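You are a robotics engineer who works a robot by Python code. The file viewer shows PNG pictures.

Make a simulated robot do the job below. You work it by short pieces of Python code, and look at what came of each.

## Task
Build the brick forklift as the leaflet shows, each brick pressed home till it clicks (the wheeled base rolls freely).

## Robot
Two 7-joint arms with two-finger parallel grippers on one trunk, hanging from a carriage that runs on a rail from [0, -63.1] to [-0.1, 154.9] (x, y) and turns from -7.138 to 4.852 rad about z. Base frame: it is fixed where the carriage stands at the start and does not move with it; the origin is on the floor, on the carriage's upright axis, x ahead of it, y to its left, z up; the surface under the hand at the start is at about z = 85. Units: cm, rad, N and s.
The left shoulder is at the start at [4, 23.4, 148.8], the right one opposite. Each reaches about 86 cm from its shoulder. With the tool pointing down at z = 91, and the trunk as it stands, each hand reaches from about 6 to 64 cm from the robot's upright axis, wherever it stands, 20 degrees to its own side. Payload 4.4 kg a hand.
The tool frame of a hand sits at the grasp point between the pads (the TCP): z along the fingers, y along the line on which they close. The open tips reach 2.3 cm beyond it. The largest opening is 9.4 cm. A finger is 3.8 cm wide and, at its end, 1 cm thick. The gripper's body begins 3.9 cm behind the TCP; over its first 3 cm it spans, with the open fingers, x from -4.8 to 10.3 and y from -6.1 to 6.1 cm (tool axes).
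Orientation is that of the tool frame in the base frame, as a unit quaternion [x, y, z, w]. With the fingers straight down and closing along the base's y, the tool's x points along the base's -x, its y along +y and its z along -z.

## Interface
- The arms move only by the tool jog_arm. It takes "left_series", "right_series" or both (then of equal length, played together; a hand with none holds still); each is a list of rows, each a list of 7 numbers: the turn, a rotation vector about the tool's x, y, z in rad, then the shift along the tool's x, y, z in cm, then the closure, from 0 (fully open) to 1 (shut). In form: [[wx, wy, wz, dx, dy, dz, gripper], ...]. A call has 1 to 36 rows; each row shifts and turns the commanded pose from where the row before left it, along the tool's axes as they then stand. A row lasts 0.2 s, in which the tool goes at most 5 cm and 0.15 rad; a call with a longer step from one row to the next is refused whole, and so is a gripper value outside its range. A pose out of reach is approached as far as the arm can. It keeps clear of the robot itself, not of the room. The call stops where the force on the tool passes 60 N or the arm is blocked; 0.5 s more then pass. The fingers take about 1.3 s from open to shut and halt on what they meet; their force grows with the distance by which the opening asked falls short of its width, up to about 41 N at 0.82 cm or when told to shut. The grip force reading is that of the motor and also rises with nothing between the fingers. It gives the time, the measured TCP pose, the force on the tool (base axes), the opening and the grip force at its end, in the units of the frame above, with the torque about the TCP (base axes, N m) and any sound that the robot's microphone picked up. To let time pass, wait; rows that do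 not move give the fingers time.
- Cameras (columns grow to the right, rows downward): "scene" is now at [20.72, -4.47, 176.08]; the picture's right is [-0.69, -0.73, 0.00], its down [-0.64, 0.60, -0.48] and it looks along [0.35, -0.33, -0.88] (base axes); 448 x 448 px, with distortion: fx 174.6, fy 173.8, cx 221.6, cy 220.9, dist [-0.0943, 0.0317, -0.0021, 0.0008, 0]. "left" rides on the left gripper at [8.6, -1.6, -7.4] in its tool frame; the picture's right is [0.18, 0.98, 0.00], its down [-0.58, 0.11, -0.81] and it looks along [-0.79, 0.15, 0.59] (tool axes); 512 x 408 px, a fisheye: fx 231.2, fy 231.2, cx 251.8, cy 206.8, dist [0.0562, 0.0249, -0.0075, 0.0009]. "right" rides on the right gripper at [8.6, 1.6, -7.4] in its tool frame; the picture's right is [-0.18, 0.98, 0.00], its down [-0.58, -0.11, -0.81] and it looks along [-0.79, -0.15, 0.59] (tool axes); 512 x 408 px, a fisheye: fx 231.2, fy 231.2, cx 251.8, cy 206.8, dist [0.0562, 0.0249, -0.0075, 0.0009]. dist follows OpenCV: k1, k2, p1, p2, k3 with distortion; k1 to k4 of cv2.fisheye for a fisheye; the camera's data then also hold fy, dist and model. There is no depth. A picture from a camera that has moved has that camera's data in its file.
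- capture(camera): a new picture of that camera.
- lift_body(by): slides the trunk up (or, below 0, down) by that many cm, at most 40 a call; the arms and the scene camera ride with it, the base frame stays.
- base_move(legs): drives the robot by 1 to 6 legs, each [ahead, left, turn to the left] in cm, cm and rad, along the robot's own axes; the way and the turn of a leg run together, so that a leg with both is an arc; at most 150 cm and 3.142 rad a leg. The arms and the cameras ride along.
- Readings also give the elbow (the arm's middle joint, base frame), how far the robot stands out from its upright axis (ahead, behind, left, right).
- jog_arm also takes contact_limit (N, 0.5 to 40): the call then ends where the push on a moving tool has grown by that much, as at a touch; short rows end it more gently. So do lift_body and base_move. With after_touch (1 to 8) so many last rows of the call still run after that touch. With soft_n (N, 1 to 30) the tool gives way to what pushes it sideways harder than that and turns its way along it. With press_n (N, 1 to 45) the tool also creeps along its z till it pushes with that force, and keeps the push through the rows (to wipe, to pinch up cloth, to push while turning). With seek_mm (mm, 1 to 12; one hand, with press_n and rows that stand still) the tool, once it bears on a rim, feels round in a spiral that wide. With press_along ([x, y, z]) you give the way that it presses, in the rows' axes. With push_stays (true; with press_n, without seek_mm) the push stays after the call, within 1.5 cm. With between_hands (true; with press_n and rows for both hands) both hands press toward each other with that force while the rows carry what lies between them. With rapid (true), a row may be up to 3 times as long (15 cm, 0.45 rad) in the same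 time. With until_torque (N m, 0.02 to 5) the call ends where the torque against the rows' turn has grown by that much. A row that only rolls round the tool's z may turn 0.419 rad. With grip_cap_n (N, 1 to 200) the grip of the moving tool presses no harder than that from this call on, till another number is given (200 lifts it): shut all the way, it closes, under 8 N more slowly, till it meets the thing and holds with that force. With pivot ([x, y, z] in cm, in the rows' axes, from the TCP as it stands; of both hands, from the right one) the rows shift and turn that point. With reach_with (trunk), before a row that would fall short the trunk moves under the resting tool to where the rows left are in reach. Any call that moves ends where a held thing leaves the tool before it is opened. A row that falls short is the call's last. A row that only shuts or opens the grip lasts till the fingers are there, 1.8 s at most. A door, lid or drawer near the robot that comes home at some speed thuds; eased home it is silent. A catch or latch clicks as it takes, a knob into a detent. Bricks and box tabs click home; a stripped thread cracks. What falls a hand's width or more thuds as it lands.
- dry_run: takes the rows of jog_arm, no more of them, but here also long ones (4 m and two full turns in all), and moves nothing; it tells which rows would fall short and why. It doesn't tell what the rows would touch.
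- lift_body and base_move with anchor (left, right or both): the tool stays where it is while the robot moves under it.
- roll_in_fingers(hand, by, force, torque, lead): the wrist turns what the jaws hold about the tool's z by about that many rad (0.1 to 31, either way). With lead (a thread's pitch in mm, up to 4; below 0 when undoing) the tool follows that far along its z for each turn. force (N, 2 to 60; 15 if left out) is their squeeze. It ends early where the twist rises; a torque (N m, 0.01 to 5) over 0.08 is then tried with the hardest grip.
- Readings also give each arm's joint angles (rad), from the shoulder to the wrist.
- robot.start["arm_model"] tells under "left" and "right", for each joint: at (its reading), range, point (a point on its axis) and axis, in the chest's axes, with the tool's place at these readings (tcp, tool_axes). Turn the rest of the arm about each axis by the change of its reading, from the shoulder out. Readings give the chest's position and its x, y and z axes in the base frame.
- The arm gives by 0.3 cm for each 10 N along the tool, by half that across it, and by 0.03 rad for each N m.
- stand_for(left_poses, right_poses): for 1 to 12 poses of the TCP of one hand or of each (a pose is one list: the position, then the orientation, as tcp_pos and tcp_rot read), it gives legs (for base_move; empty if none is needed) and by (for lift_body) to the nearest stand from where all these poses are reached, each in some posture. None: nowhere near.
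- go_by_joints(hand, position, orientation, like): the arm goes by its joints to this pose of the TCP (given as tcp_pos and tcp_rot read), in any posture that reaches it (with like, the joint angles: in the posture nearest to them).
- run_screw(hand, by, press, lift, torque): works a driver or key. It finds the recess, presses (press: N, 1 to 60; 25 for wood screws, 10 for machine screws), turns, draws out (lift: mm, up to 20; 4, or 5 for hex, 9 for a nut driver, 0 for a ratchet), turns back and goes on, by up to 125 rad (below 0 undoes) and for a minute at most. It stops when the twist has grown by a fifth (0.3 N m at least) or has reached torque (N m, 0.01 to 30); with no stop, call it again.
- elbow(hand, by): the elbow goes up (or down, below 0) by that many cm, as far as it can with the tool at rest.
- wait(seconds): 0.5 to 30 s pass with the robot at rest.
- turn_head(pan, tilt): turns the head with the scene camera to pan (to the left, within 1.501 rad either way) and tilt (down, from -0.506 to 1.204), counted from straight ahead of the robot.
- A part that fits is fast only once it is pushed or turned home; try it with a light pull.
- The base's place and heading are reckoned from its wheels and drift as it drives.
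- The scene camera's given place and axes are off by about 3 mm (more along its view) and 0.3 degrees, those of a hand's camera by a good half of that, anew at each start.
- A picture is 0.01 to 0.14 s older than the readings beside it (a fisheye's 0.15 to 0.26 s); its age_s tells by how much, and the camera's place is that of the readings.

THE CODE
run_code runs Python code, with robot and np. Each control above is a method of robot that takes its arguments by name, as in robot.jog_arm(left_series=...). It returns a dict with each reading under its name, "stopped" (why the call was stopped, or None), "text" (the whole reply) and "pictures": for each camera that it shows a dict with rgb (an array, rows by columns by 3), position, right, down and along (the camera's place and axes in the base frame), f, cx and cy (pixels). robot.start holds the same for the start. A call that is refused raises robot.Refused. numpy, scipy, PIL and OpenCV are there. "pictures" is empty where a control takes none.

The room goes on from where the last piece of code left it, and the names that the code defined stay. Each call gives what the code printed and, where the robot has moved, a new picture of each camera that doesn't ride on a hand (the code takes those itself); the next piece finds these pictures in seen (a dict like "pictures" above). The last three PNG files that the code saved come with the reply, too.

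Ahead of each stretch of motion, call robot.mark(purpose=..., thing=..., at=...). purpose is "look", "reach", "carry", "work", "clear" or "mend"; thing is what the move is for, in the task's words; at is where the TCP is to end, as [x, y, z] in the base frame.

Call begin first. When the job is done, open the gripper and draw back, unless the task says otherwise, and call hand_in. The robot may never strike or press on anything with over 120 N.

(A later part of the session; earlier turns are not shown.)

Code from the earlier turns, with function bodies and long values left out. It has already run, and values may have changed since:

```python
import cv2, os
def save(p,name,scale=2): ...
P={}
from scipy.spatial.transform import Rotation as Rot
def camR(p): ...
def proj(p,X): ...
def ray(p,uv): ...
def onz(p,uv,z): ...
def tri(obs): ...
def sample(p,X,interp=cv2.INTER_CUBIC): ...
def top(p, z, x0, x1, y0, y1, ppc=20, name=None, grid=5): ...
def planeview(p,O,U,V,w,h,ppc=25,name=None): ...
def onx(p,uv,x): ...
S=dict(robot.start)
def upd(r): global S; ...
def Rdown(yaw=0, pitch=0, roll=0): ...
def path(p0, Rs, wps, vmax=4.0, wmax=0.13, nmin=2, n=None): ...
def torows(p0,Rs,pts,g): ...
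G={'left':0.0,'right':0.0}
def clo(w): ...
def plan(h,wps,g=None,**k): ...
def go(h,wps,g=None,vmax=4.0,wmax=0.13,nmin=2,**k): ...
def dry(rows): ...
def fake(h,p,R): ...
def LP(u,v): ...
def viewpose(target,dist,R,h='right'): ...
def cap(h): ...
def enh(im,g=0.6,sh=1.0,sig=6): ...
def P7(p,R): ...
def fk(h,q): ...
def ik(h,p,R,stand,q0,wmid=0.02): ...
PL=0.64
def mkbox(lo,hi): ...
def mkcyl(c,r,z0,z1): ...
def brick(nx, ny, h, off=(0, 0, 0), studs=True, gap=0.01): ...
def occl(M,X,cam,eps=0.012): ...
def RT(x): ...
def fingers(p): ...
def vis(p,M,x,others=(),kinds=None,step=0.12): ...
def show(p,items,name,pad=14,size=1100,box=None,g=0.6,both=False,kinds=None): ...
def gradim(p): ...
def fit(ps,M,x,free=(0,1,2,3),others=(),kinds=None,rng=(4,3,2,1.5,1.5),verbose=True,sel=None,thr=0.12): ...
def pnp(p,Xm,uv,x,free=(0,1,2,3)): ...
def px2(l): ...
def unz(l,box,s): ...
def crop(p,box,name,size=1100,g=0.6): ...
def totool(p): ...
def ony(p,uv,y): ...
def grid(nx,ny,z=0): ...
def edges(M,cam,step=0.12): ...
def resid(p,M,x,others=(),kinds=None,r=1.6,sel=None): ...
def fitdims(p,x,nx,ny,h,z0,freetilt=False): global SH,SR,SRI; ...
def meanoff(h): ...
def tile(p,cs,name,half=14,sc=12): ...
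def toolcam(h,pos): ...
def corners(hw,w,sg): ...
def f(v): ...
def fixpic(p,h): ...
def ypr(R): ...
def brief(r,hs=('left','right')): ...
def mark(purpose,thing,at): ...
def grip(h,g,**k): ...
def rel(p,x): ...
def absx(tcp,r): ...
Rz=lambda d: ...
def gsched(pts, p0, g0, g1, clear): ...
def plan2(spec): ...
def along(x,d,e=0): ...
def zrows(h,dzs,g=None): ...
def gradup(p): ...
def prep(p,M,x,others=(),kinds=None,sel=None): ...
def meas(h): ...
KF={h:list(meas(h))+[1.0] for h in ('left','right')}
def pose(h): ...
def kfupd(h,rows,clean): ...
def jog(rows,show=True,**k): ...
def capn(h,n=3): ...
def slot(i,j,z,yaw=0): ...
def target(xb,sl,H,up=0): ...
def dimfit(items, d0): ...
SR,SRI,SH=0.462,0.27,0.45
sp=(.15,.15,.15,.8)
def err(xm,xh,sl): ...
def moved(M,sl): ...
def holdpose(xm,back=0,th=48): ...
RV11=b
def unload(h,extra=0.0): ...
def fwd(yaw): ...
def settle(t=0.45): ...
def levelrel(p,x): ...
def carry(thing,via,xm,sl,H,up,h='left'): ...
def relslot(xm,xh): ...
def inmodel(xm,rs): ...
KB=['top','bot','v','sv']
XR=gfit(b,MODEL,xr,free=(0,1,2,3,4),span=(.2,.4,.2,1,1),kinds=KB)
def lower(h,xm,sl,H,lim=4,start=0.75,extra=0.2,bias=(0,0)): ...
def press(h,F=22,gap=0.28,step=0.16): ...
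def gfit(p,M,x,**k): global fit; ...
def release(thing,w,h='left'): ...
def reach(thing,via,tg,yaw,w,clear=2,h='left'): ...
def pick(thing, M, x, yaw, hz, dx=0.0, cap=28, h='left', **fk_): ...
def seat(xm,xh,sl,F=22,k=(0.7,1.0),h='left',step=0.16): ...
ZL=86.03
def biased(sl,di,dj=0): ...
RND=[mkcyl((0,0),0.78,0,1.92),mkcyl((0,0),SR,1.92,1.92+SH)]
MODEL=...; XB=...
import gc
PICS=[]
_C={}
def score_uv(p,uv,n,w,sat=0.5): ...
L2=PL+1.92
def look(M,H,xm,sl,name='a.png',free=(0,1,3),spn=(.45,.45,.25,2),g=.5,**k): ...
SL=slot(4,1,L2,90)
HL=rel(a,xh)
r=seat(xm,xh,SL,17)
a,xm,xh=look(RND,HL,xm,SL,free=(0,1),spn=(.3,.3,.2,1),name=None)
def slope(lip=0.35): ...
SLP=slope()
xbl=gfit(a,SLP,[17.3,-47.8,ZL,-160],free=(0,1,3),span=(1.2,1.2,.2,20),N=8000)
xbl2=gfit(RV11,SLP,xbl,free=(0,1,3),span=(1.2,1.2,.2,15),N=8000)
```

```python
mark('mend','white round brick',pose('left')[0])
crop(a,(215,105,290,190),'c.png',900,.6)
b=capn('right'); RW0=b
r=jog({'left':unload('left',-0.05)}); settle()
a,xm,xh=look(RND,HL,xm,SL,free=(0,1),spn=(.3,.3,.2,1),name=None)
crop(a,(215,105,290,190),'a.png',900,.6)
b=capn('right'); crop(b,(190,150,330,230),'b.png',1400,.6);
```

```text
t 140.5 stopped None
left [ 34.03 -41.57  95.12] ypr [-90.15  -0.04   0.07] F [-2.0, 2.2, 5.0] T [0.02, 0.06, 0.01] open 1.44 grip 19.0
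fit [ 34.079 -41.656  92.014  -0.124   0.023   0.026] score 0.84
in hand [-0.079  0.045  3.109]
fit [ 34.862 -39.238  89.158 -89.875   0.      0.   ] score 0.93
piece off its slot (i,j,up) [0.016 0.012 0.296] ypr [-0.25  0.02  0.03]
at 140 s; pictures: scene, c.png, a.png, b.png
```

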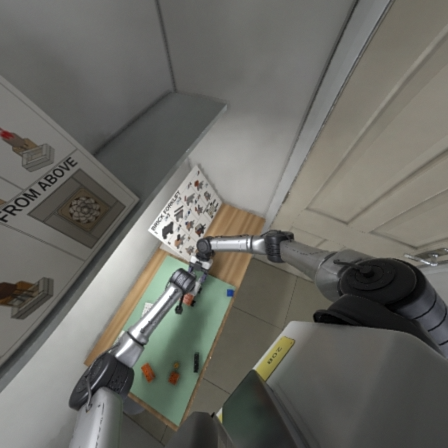

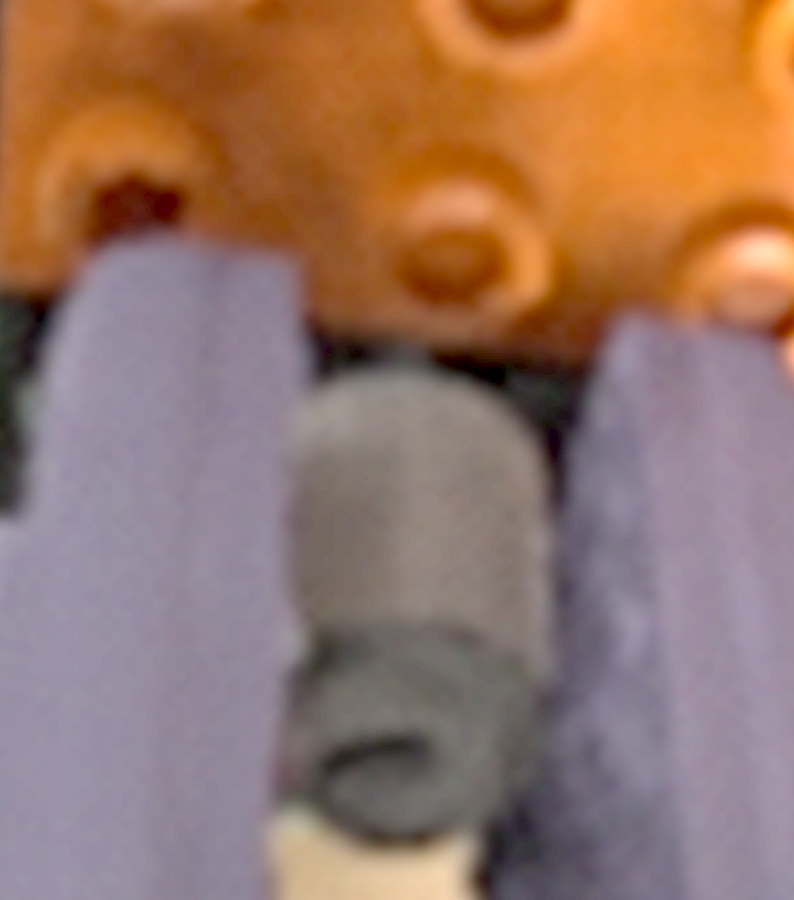

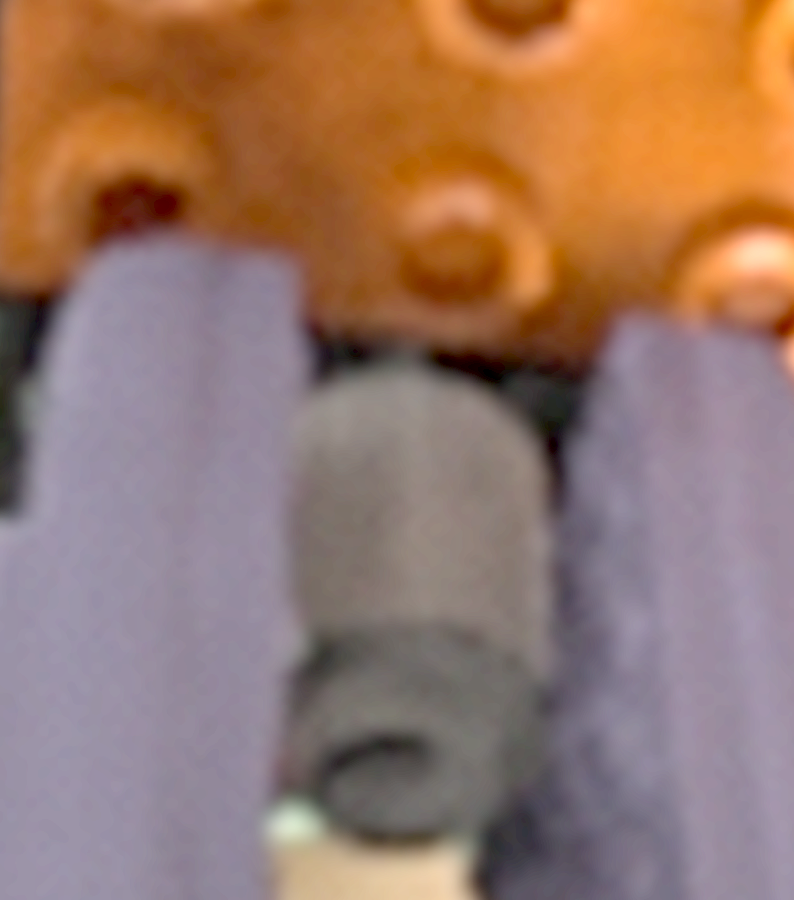

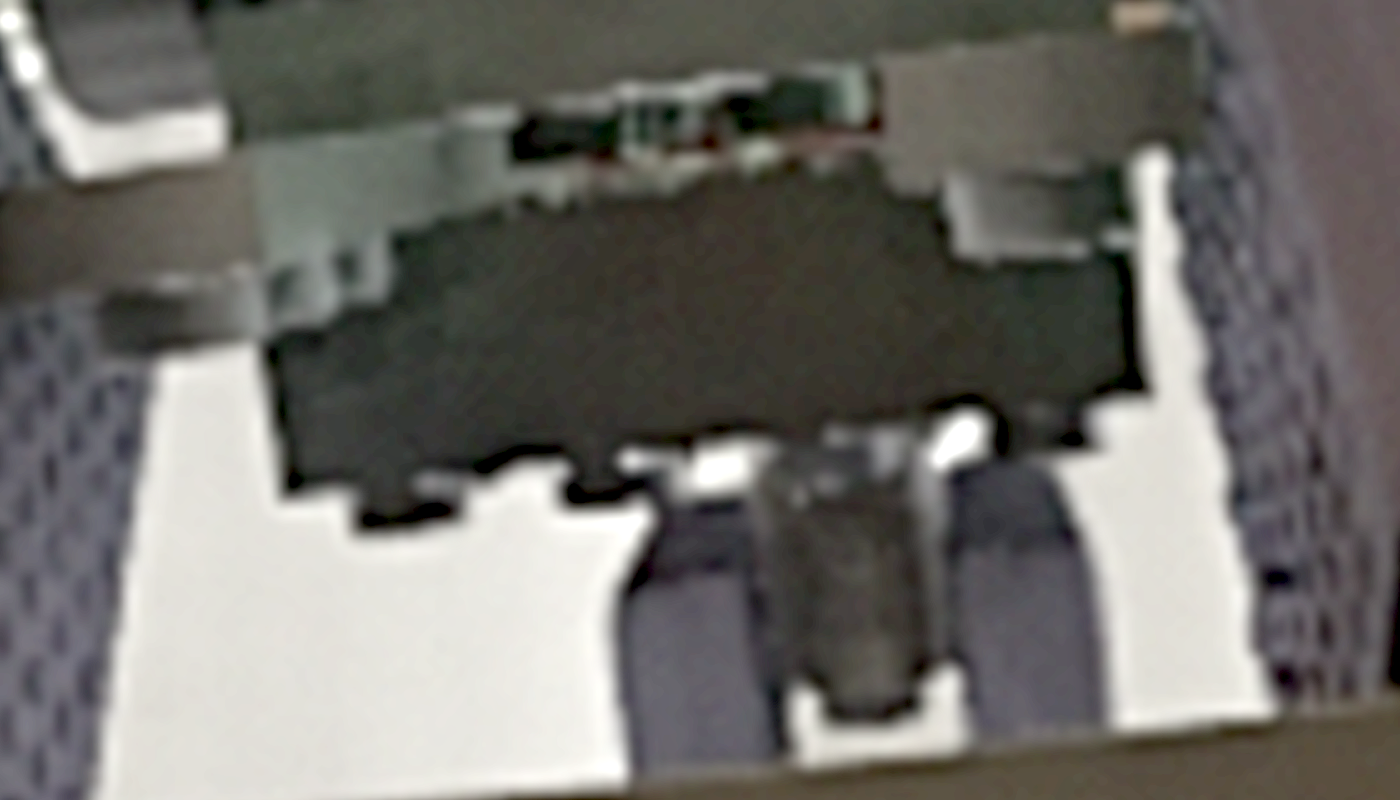

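```python
SRI=.28
XR[3:]=[-89.7,0,0]
XR=gfit(b,MODEL,XR,free=(0,1,2,3,4,5),span=(.25,.7,.2,1,1,1),kinds=KB+['st'],sel=lambda X,K:(X[:,0]>3.5)&(X[:,0]<8))
xhr=gfit(b,RND,inmodel(XR,relslot(xm,xh)),free=(0,2),span=(.25,.2,.35),kinds=KB+['st'],others=[(MODEL,XR)]); err(XR,xhr,SL)
show(b,[(MODEL,XR),(RND,xhr)],'b.png',size=1300,box=(195,165,325,230),both=True,g=.5,kinds=KB+['st']); SRI=.25
y=gfit(a,RND,xh,free=(0,1,2,4,5),span=(.2,.2,.3,1,8,8)); print(rel(a,y)[0])
show(a,[(MODEL,xm),(RND,xh)],'a.png',size=900,box=(215,105,290,190),both=True);
```

```text
fit [ 35.126 -39.155  89.143 -90.674  -1.154   0.151] score 1.06
fit [ 34.192 -41.503  92.188  -0.921  -0.134  -1.128] score 0.82
piece off its slot (i,j,up) [ 0.02  -0.098  0.439] ypr [-0.25  0.02  0.03]
fit [ 34.117 -41.753  91.871  -0.124  -0.896   1.332] score 0.85
[-0.17675748  0.08278972  3.25162263]
at 140 s; pictures: b.png, a.png
```

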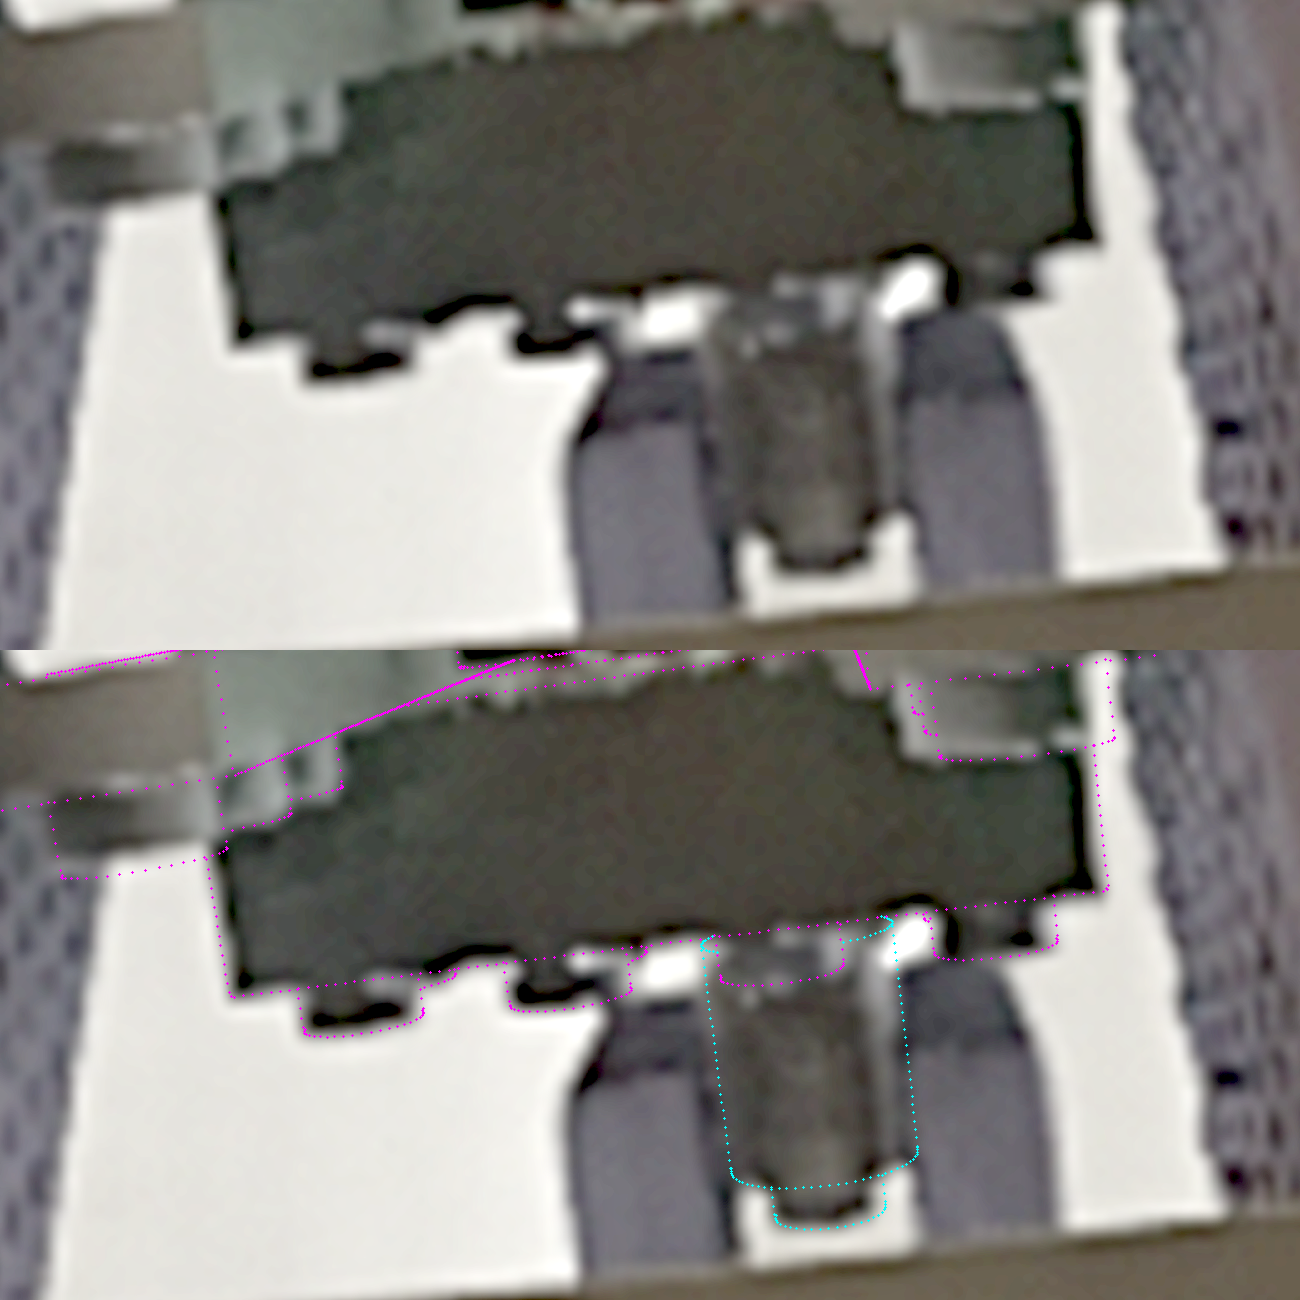

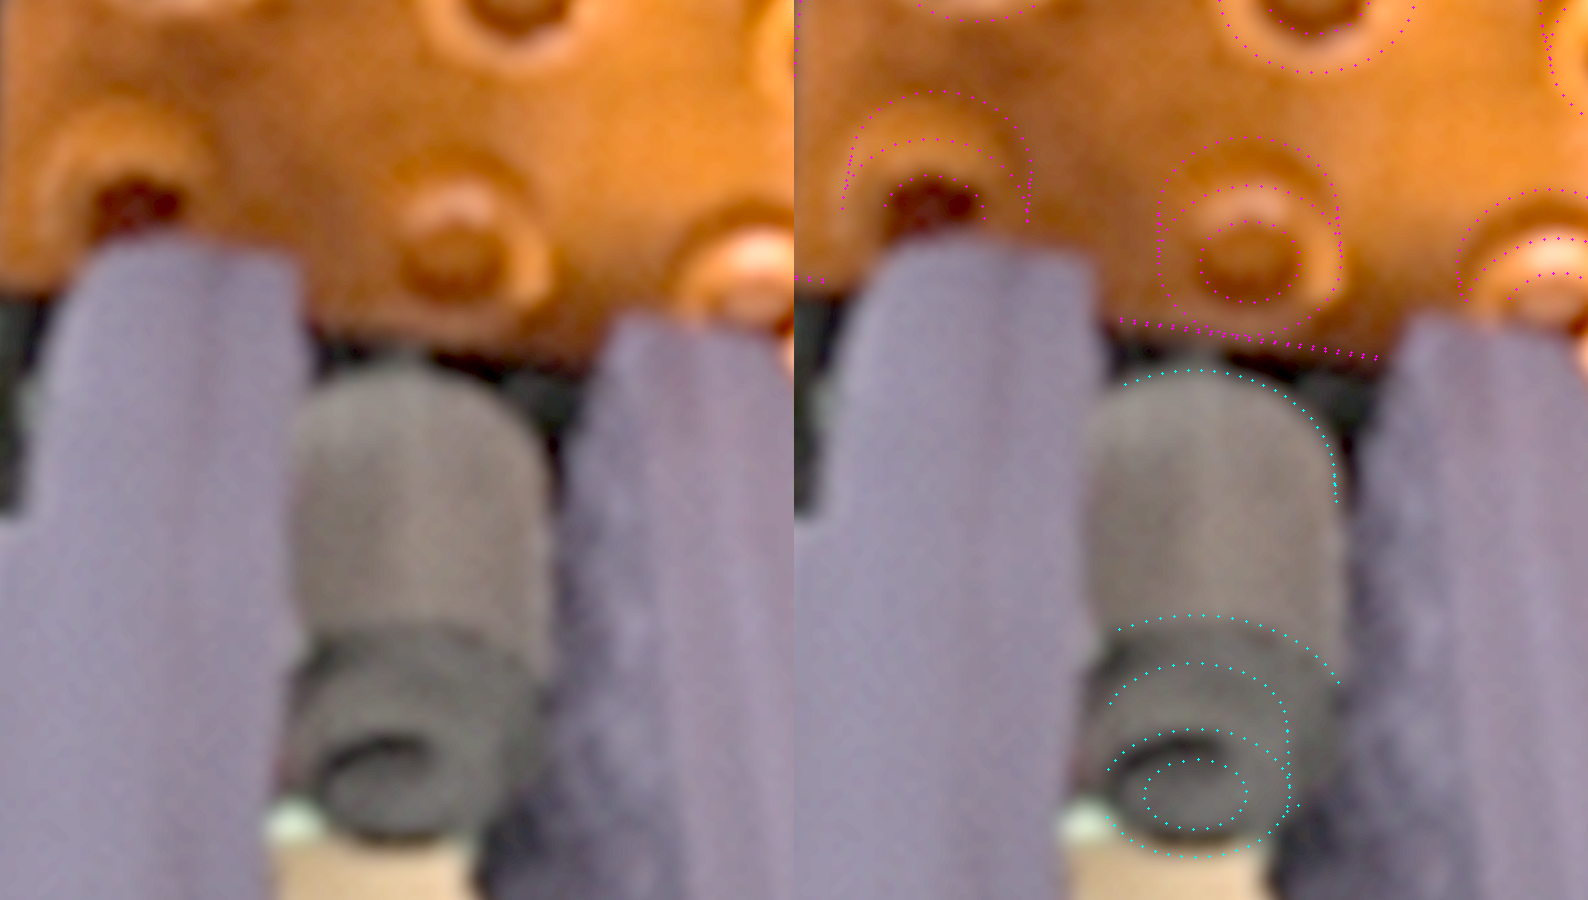

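```python
mark('mend','white round brick',pose('left')[0]+[0.06,-0.1,-0.4])
r=jog({'left':[[0,0,0,0,0,-0.25,1.0],[0,0,0,-0.07,0.03,0,1.0]]})
settle(); a,xm,xh=look(RND,HL,xm,SL,free=(0,1),spn=(.3,.3,.2,1),name=None)
d,e=err(xm,xh,SL); c=np.array([0.11,0.06])-d[:2]; print(c)
r=jog({'left':[[0,0,0,float(-c[0]),float(c[1]),0,1.0]]+zrows('left',[0.08]*8)},contact_limit=3); settle()
a,xm,xh=look(RND,HL,xm,SL,free=(0,1),spn=(.3,.3,.2,1),name=None)
```

```text
t 141.1 stopped None
left [ 34.02 -41.57  95.34] ypr [-90.14  -0.04   0.14] F [0.5, 0.1, 0.0] T [-0.02, 0.0, 0.0] open 1.44 grip 18.5
fit [ 34.075 -41.65   92.23   -0.109  -0.053   0.028] score 0.89
in hand [-0.078  0.045  3.109]
fit [ 34.856 -39.234  89.288 -89.906   0.      0.   ] score 0.92
piece off its slot (i,j,up) [0.015 0.015 0.382] ypr [-0.2  -0.05  0.03]
piece off its slot (i,j,up) [0.015 0.015 0.382] ypr [-0.2  -0.05  0.03]
[0.09495303 0.0450811 ]
t 142.7 stopped stopped in row 6 (left hand): the force on the tool changed by as much as was asked; the commanded pose now lies on the row's line, as far along as the tool got
left [ 34.11 -41.67  95.08] ypr [-90.12  -0.1    0.24] F [0.2, -0.3, -0.2] T [0.03, -0.01, -0.04] open 1.44 grip 18.9
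  >> stopped in row 6 (left hand) the force on the tool changed by as much as was asked; the commanded pose now lies on the row's line, as far along as the tool got
fit [ 34.139 -41.75   91.969  -0.089  -0.146  -0.029] score 0.80
in hand [-0.075  0.019  3.109]
fit [ 34.855 -39.124  89.135 -89.926   0.      0.   ] score 0.92
piece off its slot (i,j,up) [0.226 0.081 0.274] ypr [-0.16 -0.15 -0.03]
at 143 s; pictures: scene
```

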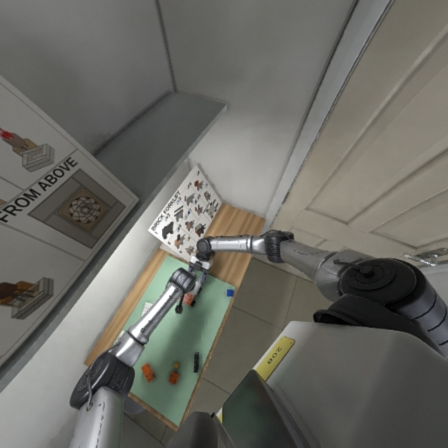

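```python
def settle(t=0.5):
    upd(robot.wait(seconds=0.5))
settle()
a,xm,xh=look(RND,HL,xm,SL,free=(0,1),spn=(.3,.3,.2,1),name=None)
b=capn('right'); SRI=.28
XR2=gfit(b,MODEL,np.r_[XR[:3],-89.8,0,XR[5]],free=(0,1,2),span=(.25,.7,.2),kinds=KB+['st'],sel=lambda X,K:(X[:,0]>3.5)&(X[:,0]<5))
xhr=gfit(b,RND,inmodel(XR2,relslot(xm,xh)),free=(0,2),span=(.25,.2,.35),kinds=KB+['st'],others=[(MODEL,XR2)]); err(XR2,xhr,SL)
show(b,[(MODEL,XR2),(RND,xhr)],'b.png',size=1300,box=(195,165,325,230),both=True,g=.5,kinds=KB+['st']); SRI=.25
show(a,[(MODEL,xm),(RND,xh)],'a.png',size=800,box=(215,105,290,190),both=True); print(S['left_mean force'],S['right_mean force'])
```

```text
fit [ 34.167 -41.75   91.969  -0.089  -0.146  -0.029] score 0.79
in hand [-0.074  0.047  3.109]
fit [ 34.848 -39.137  89.12  -89.957   0.      0.   ] score 0.91
piece off its slot (i,j,up) [0.212 0.117 0.289] ypr [-0.13 -0.15 -0.03]
fit [ 35.067 -39.095  89.233 -89.8     0.      0.151] score 1.09
fit [ 34.336 -41.71   92.126   0.068  -0.297  -0.029] score 0.85
piece off its slot (i,j,up) [0.212 0.067 0.335] ypr [-0.13 -0.15 -0.03]
[-0.2, 0.13, 0.05] [-0.61, -0.16, -0.26]
at 143 s; pictures: scene, b.png, a.png
```

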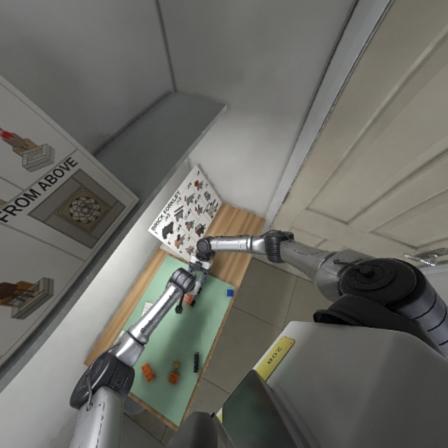

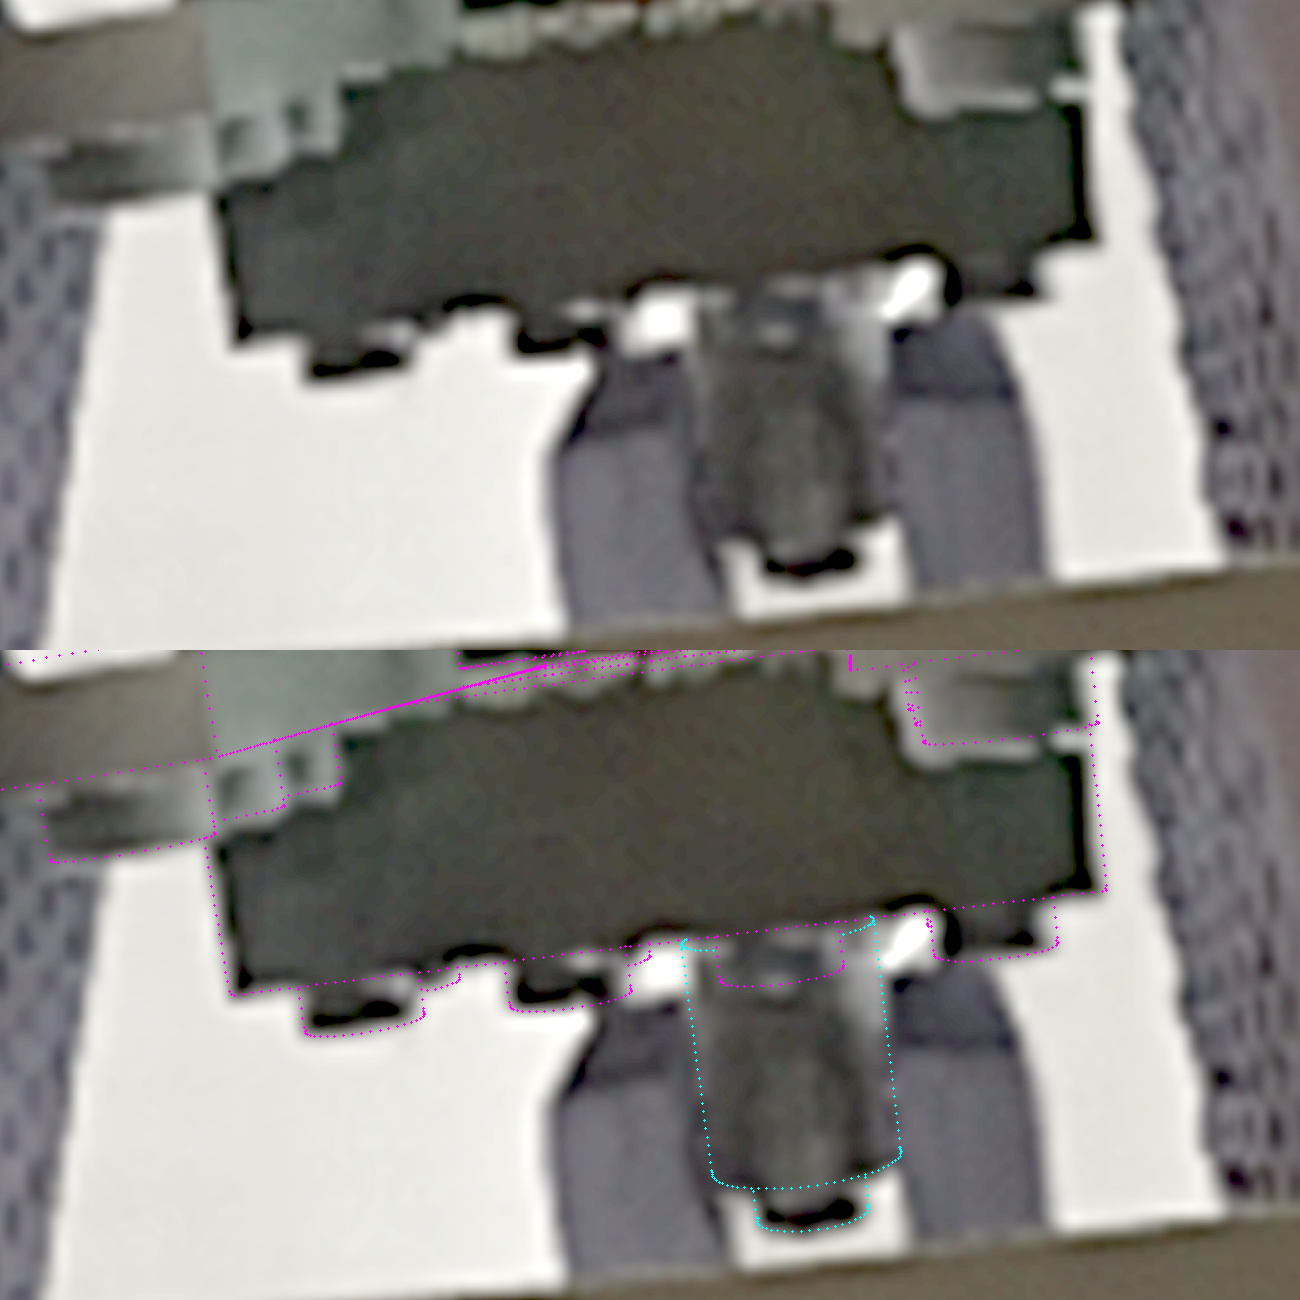

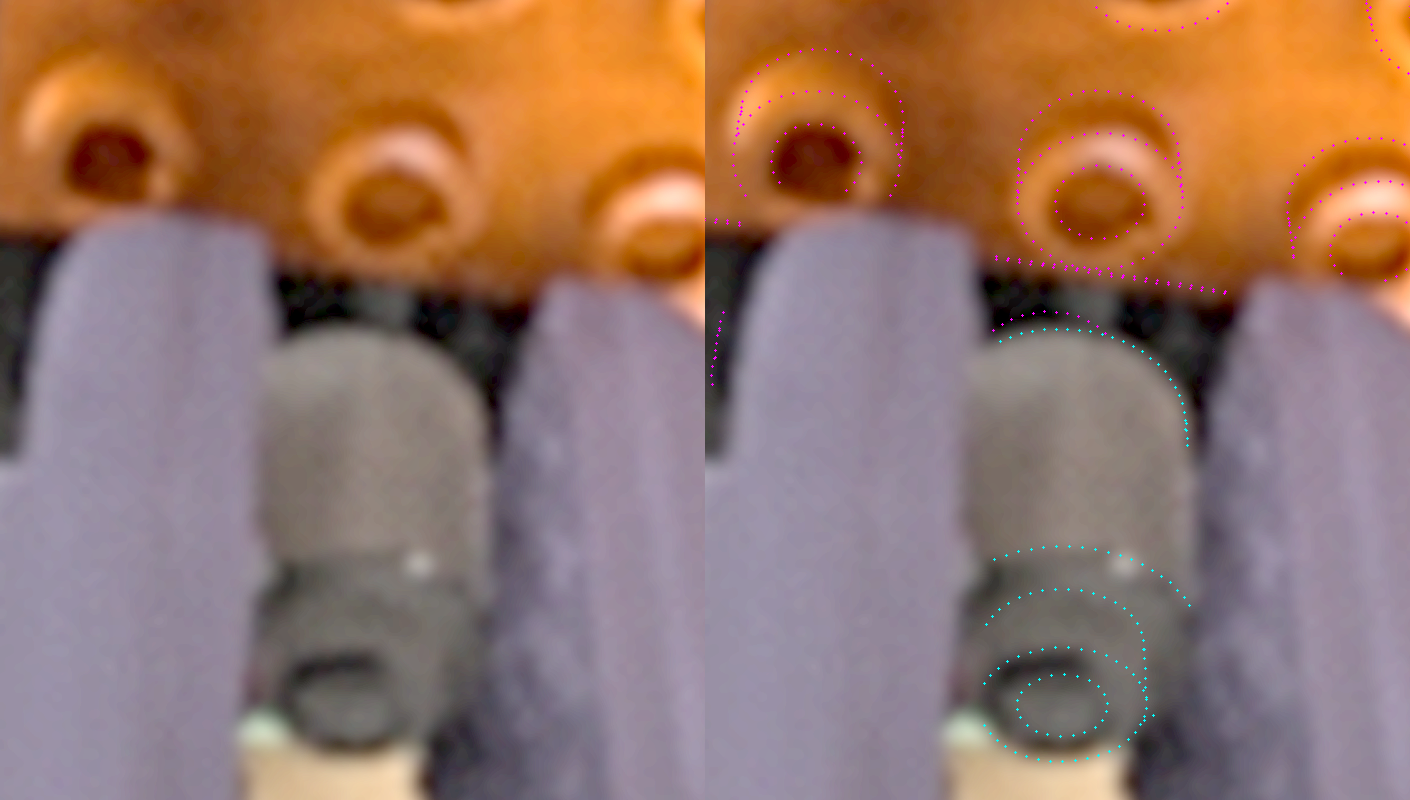

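```python
mark('work','white round brick',pose('left')[0]+[-0.07,0.11,-0.33])
r=jog({'left':[[0,0,0,0.11,-0.07,-0.04,1.0]]})
r=jog({'left':zrows('left',[0,0,0,0])},press_n=20,seek_mm=2); print(r['text'][:600])
settle()
a,xm,xh=look(RND,HL,xm,SL,free=(0,1),spn=(.3,.3,.2,1),name=None)
show(a,[(MODEL,xm),(RND,xh)],'a.png',size=800,box=(215,105,290,190),both=True); print(S['left_mean force'],S['right_mean force'])
```

```text
t 143.7 stopped None
left [ 34.03 -41.51  95.15] ypr [-90.12  -0.07   0.24] F [-0.7, 0.6, 0.4] T [0.0, -0.01, -0.05] open 1.44 grip 18.8
t 147.6 stopped stopped in row 4 (left hand): it sank and bears again, or is held from two sides; the commanded pose is now the measured one
left [ 34.1  -41.75  94.74] ypr [-90.05   0.26  -0.02] F [0.2, -0.1, 0.1] T [-0.02, 0.01, -0.02] open 1.44 grip 18.6
  >> left_mean force [-1.08, 1.34, 8.89]
  >> right_mean force [-0.49, -1.43, -0.52]
  >> the left tool went since the first touch [0.02, -0.09, -0.41]
  >> heard click
  >> stopped in row 4 (left hand) it sank and bears again, or is held from two sides; the commanded pose is now the measured one
clock: 147.6
left_tcp_pos: [34.27, -41.83, 94.73]
left_tcp_rot: [0.707, 0.707, 0.002, -0.002]
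left_wrist_force: [0.2, -0.1, 0.1]
left_mean force: [-1.08, 1.34, 8.89]
left_torque: [-0.02, 0.01, -0.02]
left_opening: 1.44
left_grasp_force: 18.6
left_joint angles: [0.702, 0.202, -1.536, 1.449, 0.731, -1.351, 0.143]
left_elbow: [36.52, -11.09, 120.55]
right_tcp_pos: [35.0, -48.8, 90.77]
right_tcp_rot: [0.649, -0.644, -0.287, -0.286]
right_wrist_force: [0.4, 0.3, -1.1]
right_mean force: [-0.49, -1.43, -0.52]
right_torque: [-0.01, 0.02, -0.02]
right_opening: 6.26
right_grasp_force: 4.2
right_joint an
fit [ 34.115 -41.809  91.627  -0.021   0.111   0.329] score 0.71
in hand [-0.078  0.018  3.109]
fit [ 34.881 -39.271  89.22  -90.027   0.      0.   ] score 0.94
piece off its slot (i,j,up) [ 0.139  0.036 -0.153] ypr [0.01 0.11 0.33]
[-0.25, -0.16, -0.21] [0.1, -0.16, -0.4]
at 148 s; pictures: scene, a.png
```

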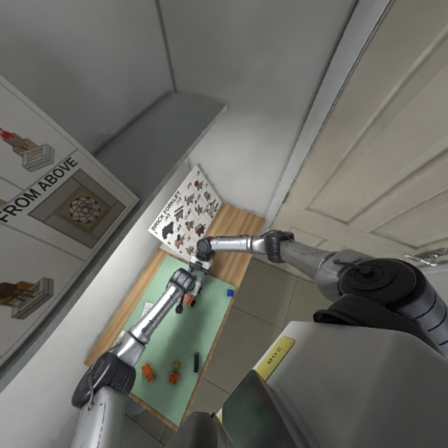

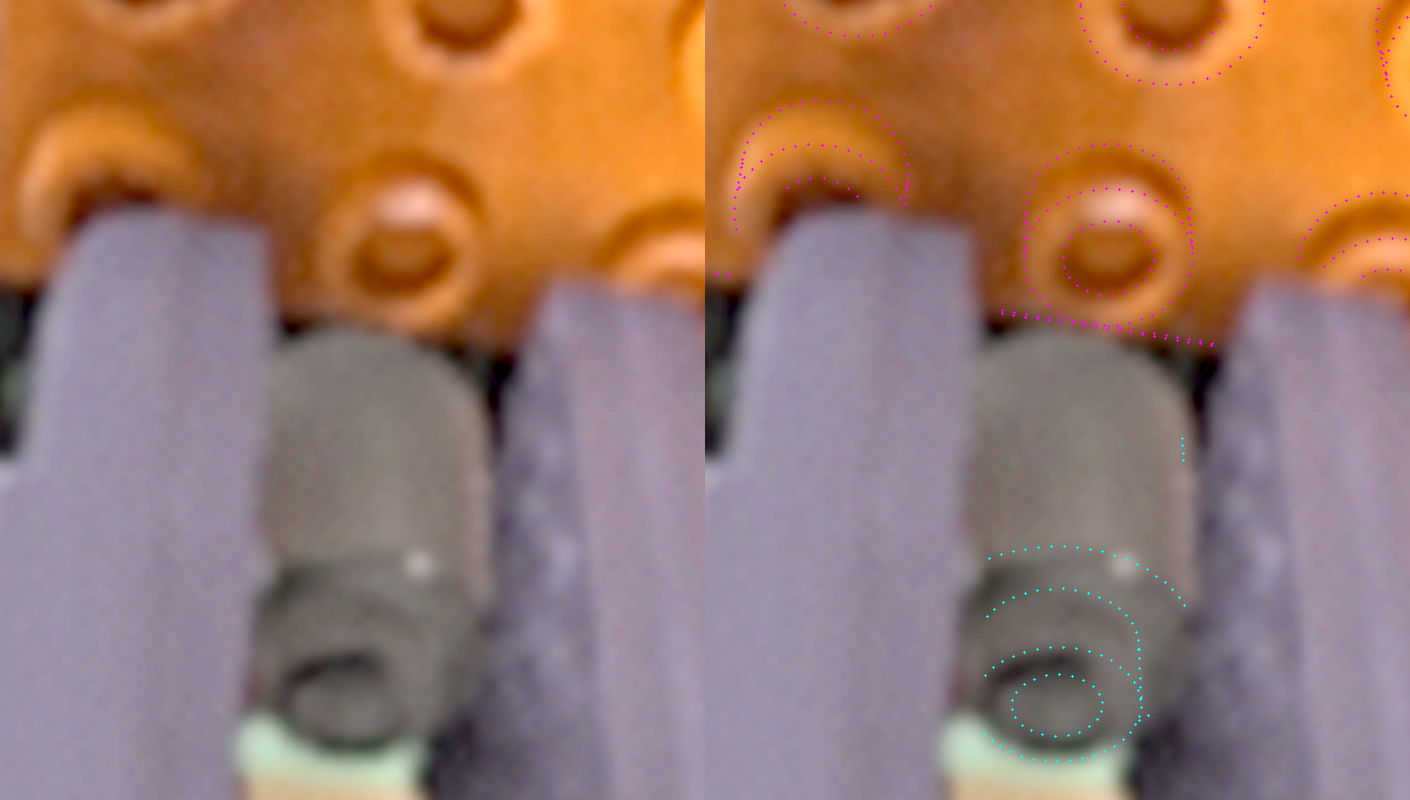

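```python
MODEL=MODEL+moved(RND,SL); XB=xm.copy(); XB[2]=89.22
def release(thing,w,h='left'):
    mark('clear',thing,pose(h)[0]+[0,0,3])
    u=unload(h) if S[h+'_wrist_force'][2]>2 else []
    return jog({h:u+zrows(h,[0],clo(w))})
release('white round brick',2.6)
p,R=pose('left')
r=reach('blue slope',[(p+[0,0,2.6],0),((26,-41.5,97.5),.45),((19,-46,95.5),.93)],np.r_[xbl[:2],92.8],xbl[3],4.6,clear=2.4)
a=capn('left'); save(a,'b.png')
xbl=gfit(a,SLP,xbl,free=(0,1,3),span=(.7,.7,.3,5)); print(rel(a,xbl)[0]); y=gfit(a,SLP,xbl,span=(.3,.3,.4,2))
show(a,[(SLP,xbl)],'a.png',size=700,pad=14,both=True);
```

```text
t 148.9 stopped None
left [ 34.09 -41.74  94.74] ypr [-90.08   0.26  -0.02] F [-0.6, -0.6, -0.1] T [0.01, -0.05, 0.0] open 2.54 grip 0.1
  >> left_mean force [-0.16, 0.05, 0.04]
  >> right_mean force [0.02, -0.03, -0.24]
t 152.0 stopped None
left [ 17.01 -47.55  92.84] ypr [-157.62    0.09    0.15] F [0.2, 0.5, -0.4] T [-0.02, 0.04, -0.01] open 4.58 grip 0.1
fit [  16.993  -47.536   86.03  -157.3      0.       0.   ] score 0.73
[-0.01740004 -0.03436177  6.81480899]
fit [  16.858  -47.585   85.84  -158.817    0.       0.   ] score 0.73
at 152 s; pictures: scene, b.png, a.png
```

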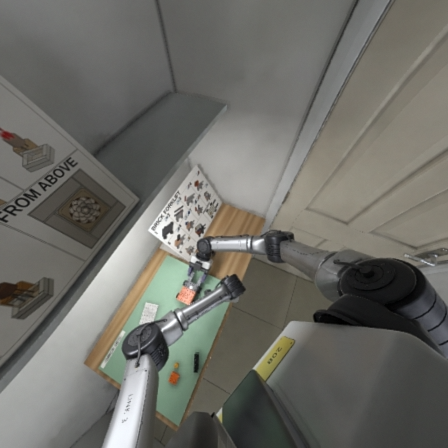

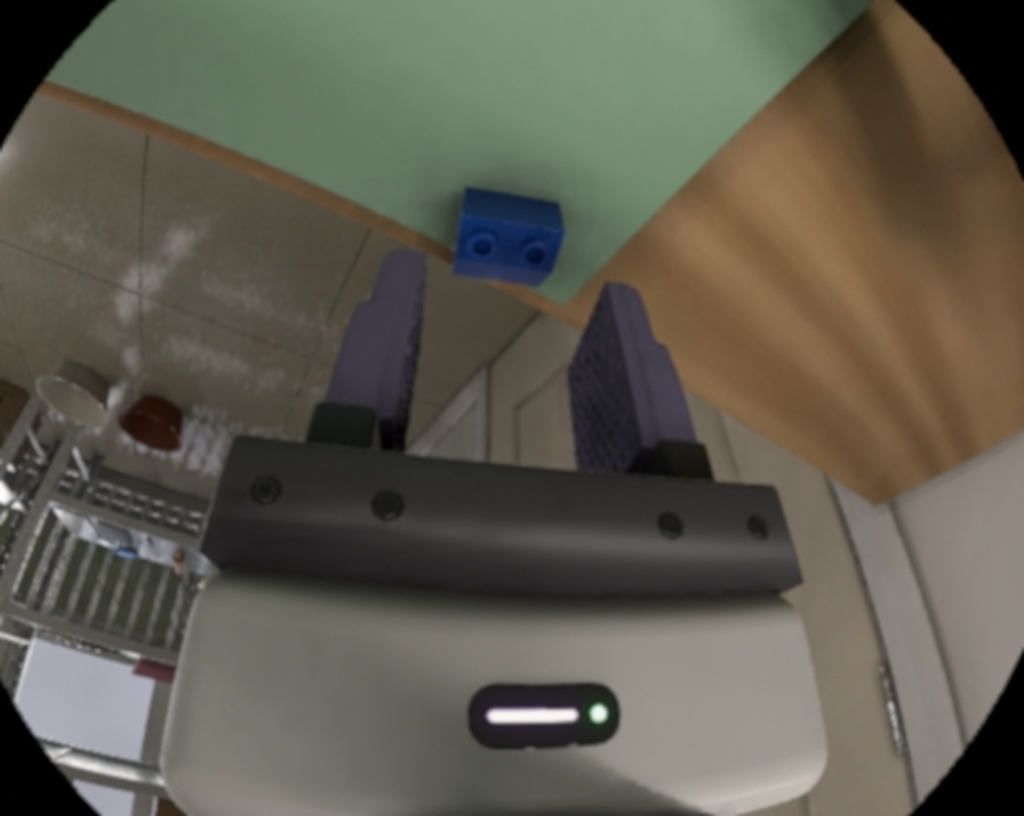

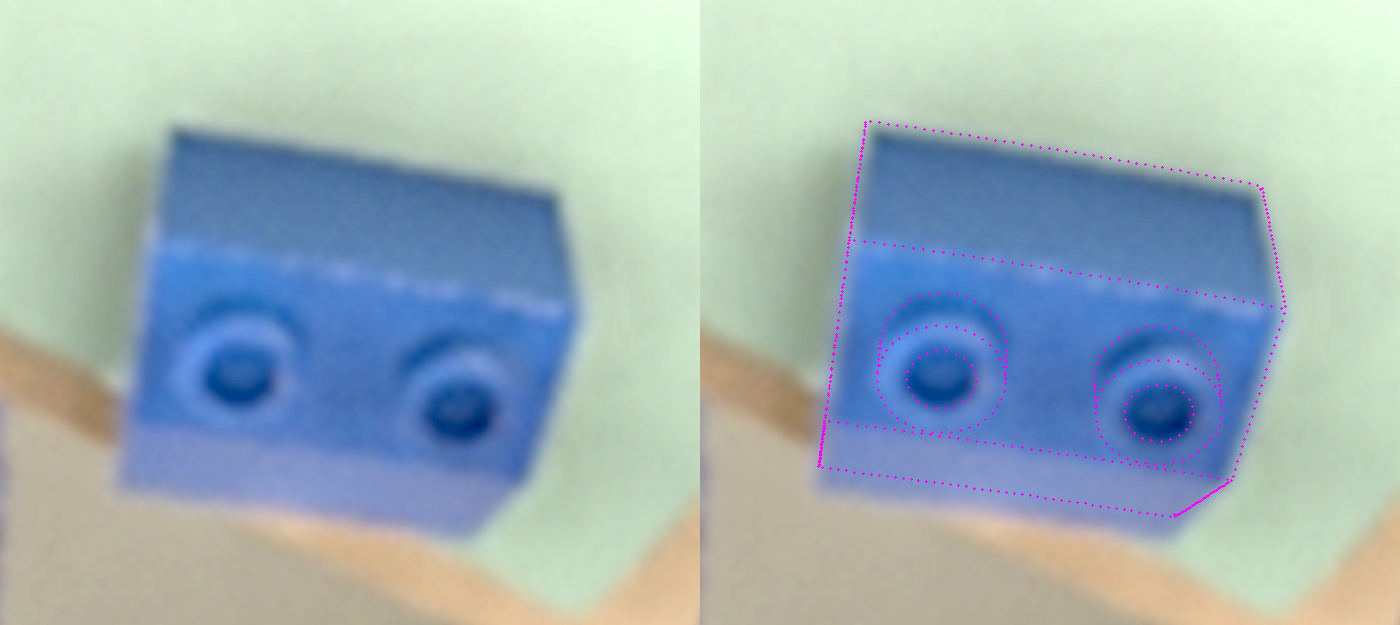

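```python
SLP=slope(0.62)
xbl=gfit(a,SLP,xbl,free=(0,1,3),span=(.3,.3,.3,3))
a,y,HL=pick('blue slope',SLP,xbl,xbl[3],0.75,cap=28,free=(0,1,3))
y2=gfit(a,SLP,y,span=(.3,.3,.3,2)); print(rel(a,y2)[0])
show(a,[(SLP,y)],'b.png',size=600,pad=20,both=True)
SL=slot(1.5,1.5,L2,0); print(ypr(target(XB,SL,HL)[1]))
p,R=pose('left')
r=carry('blue slope',[(p+[0,0,3.5],0),((21.5,-42.5,96),.3),((29.5,-37.6,97.2),.85)],XB,SL,HL,1.1)
a,xm,xh=look(SLP,HL,XB,SL); y2=gfit(a,SLP,xh,span=(.3,.3,.3,2)); print(rel(a,y2)[0]); err(xm,y2,SL)
```

```text
fit [  16.996  -47.532   86.03  -157.428    0.       0.   ] score 0.79
t 155.6 stopped None
left [ 17.   -47.57  89.16] ypr [-157.31   -0.06   -0.07] F [-0.6, 0.3, -0.1] T [-0.01, -0.01, 0.01] open 3.04 grip 24.0
fit [  16.986  -47.569   86.03  -157.225    0.       0.   ] score 0.71
in hand [-0.007  0.002  3.126] [ 179.92   -0.06 -179.93]
fit [  16.905  -47.62    85.918 -157.207    0.       0.   ] score 0.72
[-0.10061401  0.01821629  3.23851079]
[-90.11196216  -0.05884556  -0.06855661]
t 159.1 stopped None
left [ 34.91 -37.76  96.1 ] ypr [-90.1   -0.11  -0.19] F [0.1, 0.6, -0.9] T [0.0, -0.03, 0.0] open 3.04 grip 24.1
fit [ 34.929 -37.733  92.978 -89.62   -0.051  -0.125] score 0.72
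in hand [0.033 0.032 3.126]
fit [ 34.875 -39.313  89.227 -89.808   0.      0.   ] score 0.84
piece off its slot (i,j,up) [0.021 0.06  1.191] ypr [ 0.19 -0.05 -0.12]
fit [ 34.927 -37.719  92.994 -89.499  -0.051  -0.125] score 0.72
[0.04708863 0.03057472 3.11007945]
piece off its slot (i,j,up) [0.007 0.058 1.207] ypr [ 0.31 -0.05 -0.12]
at 160 s; pictures: scene, b.png, a.png
```

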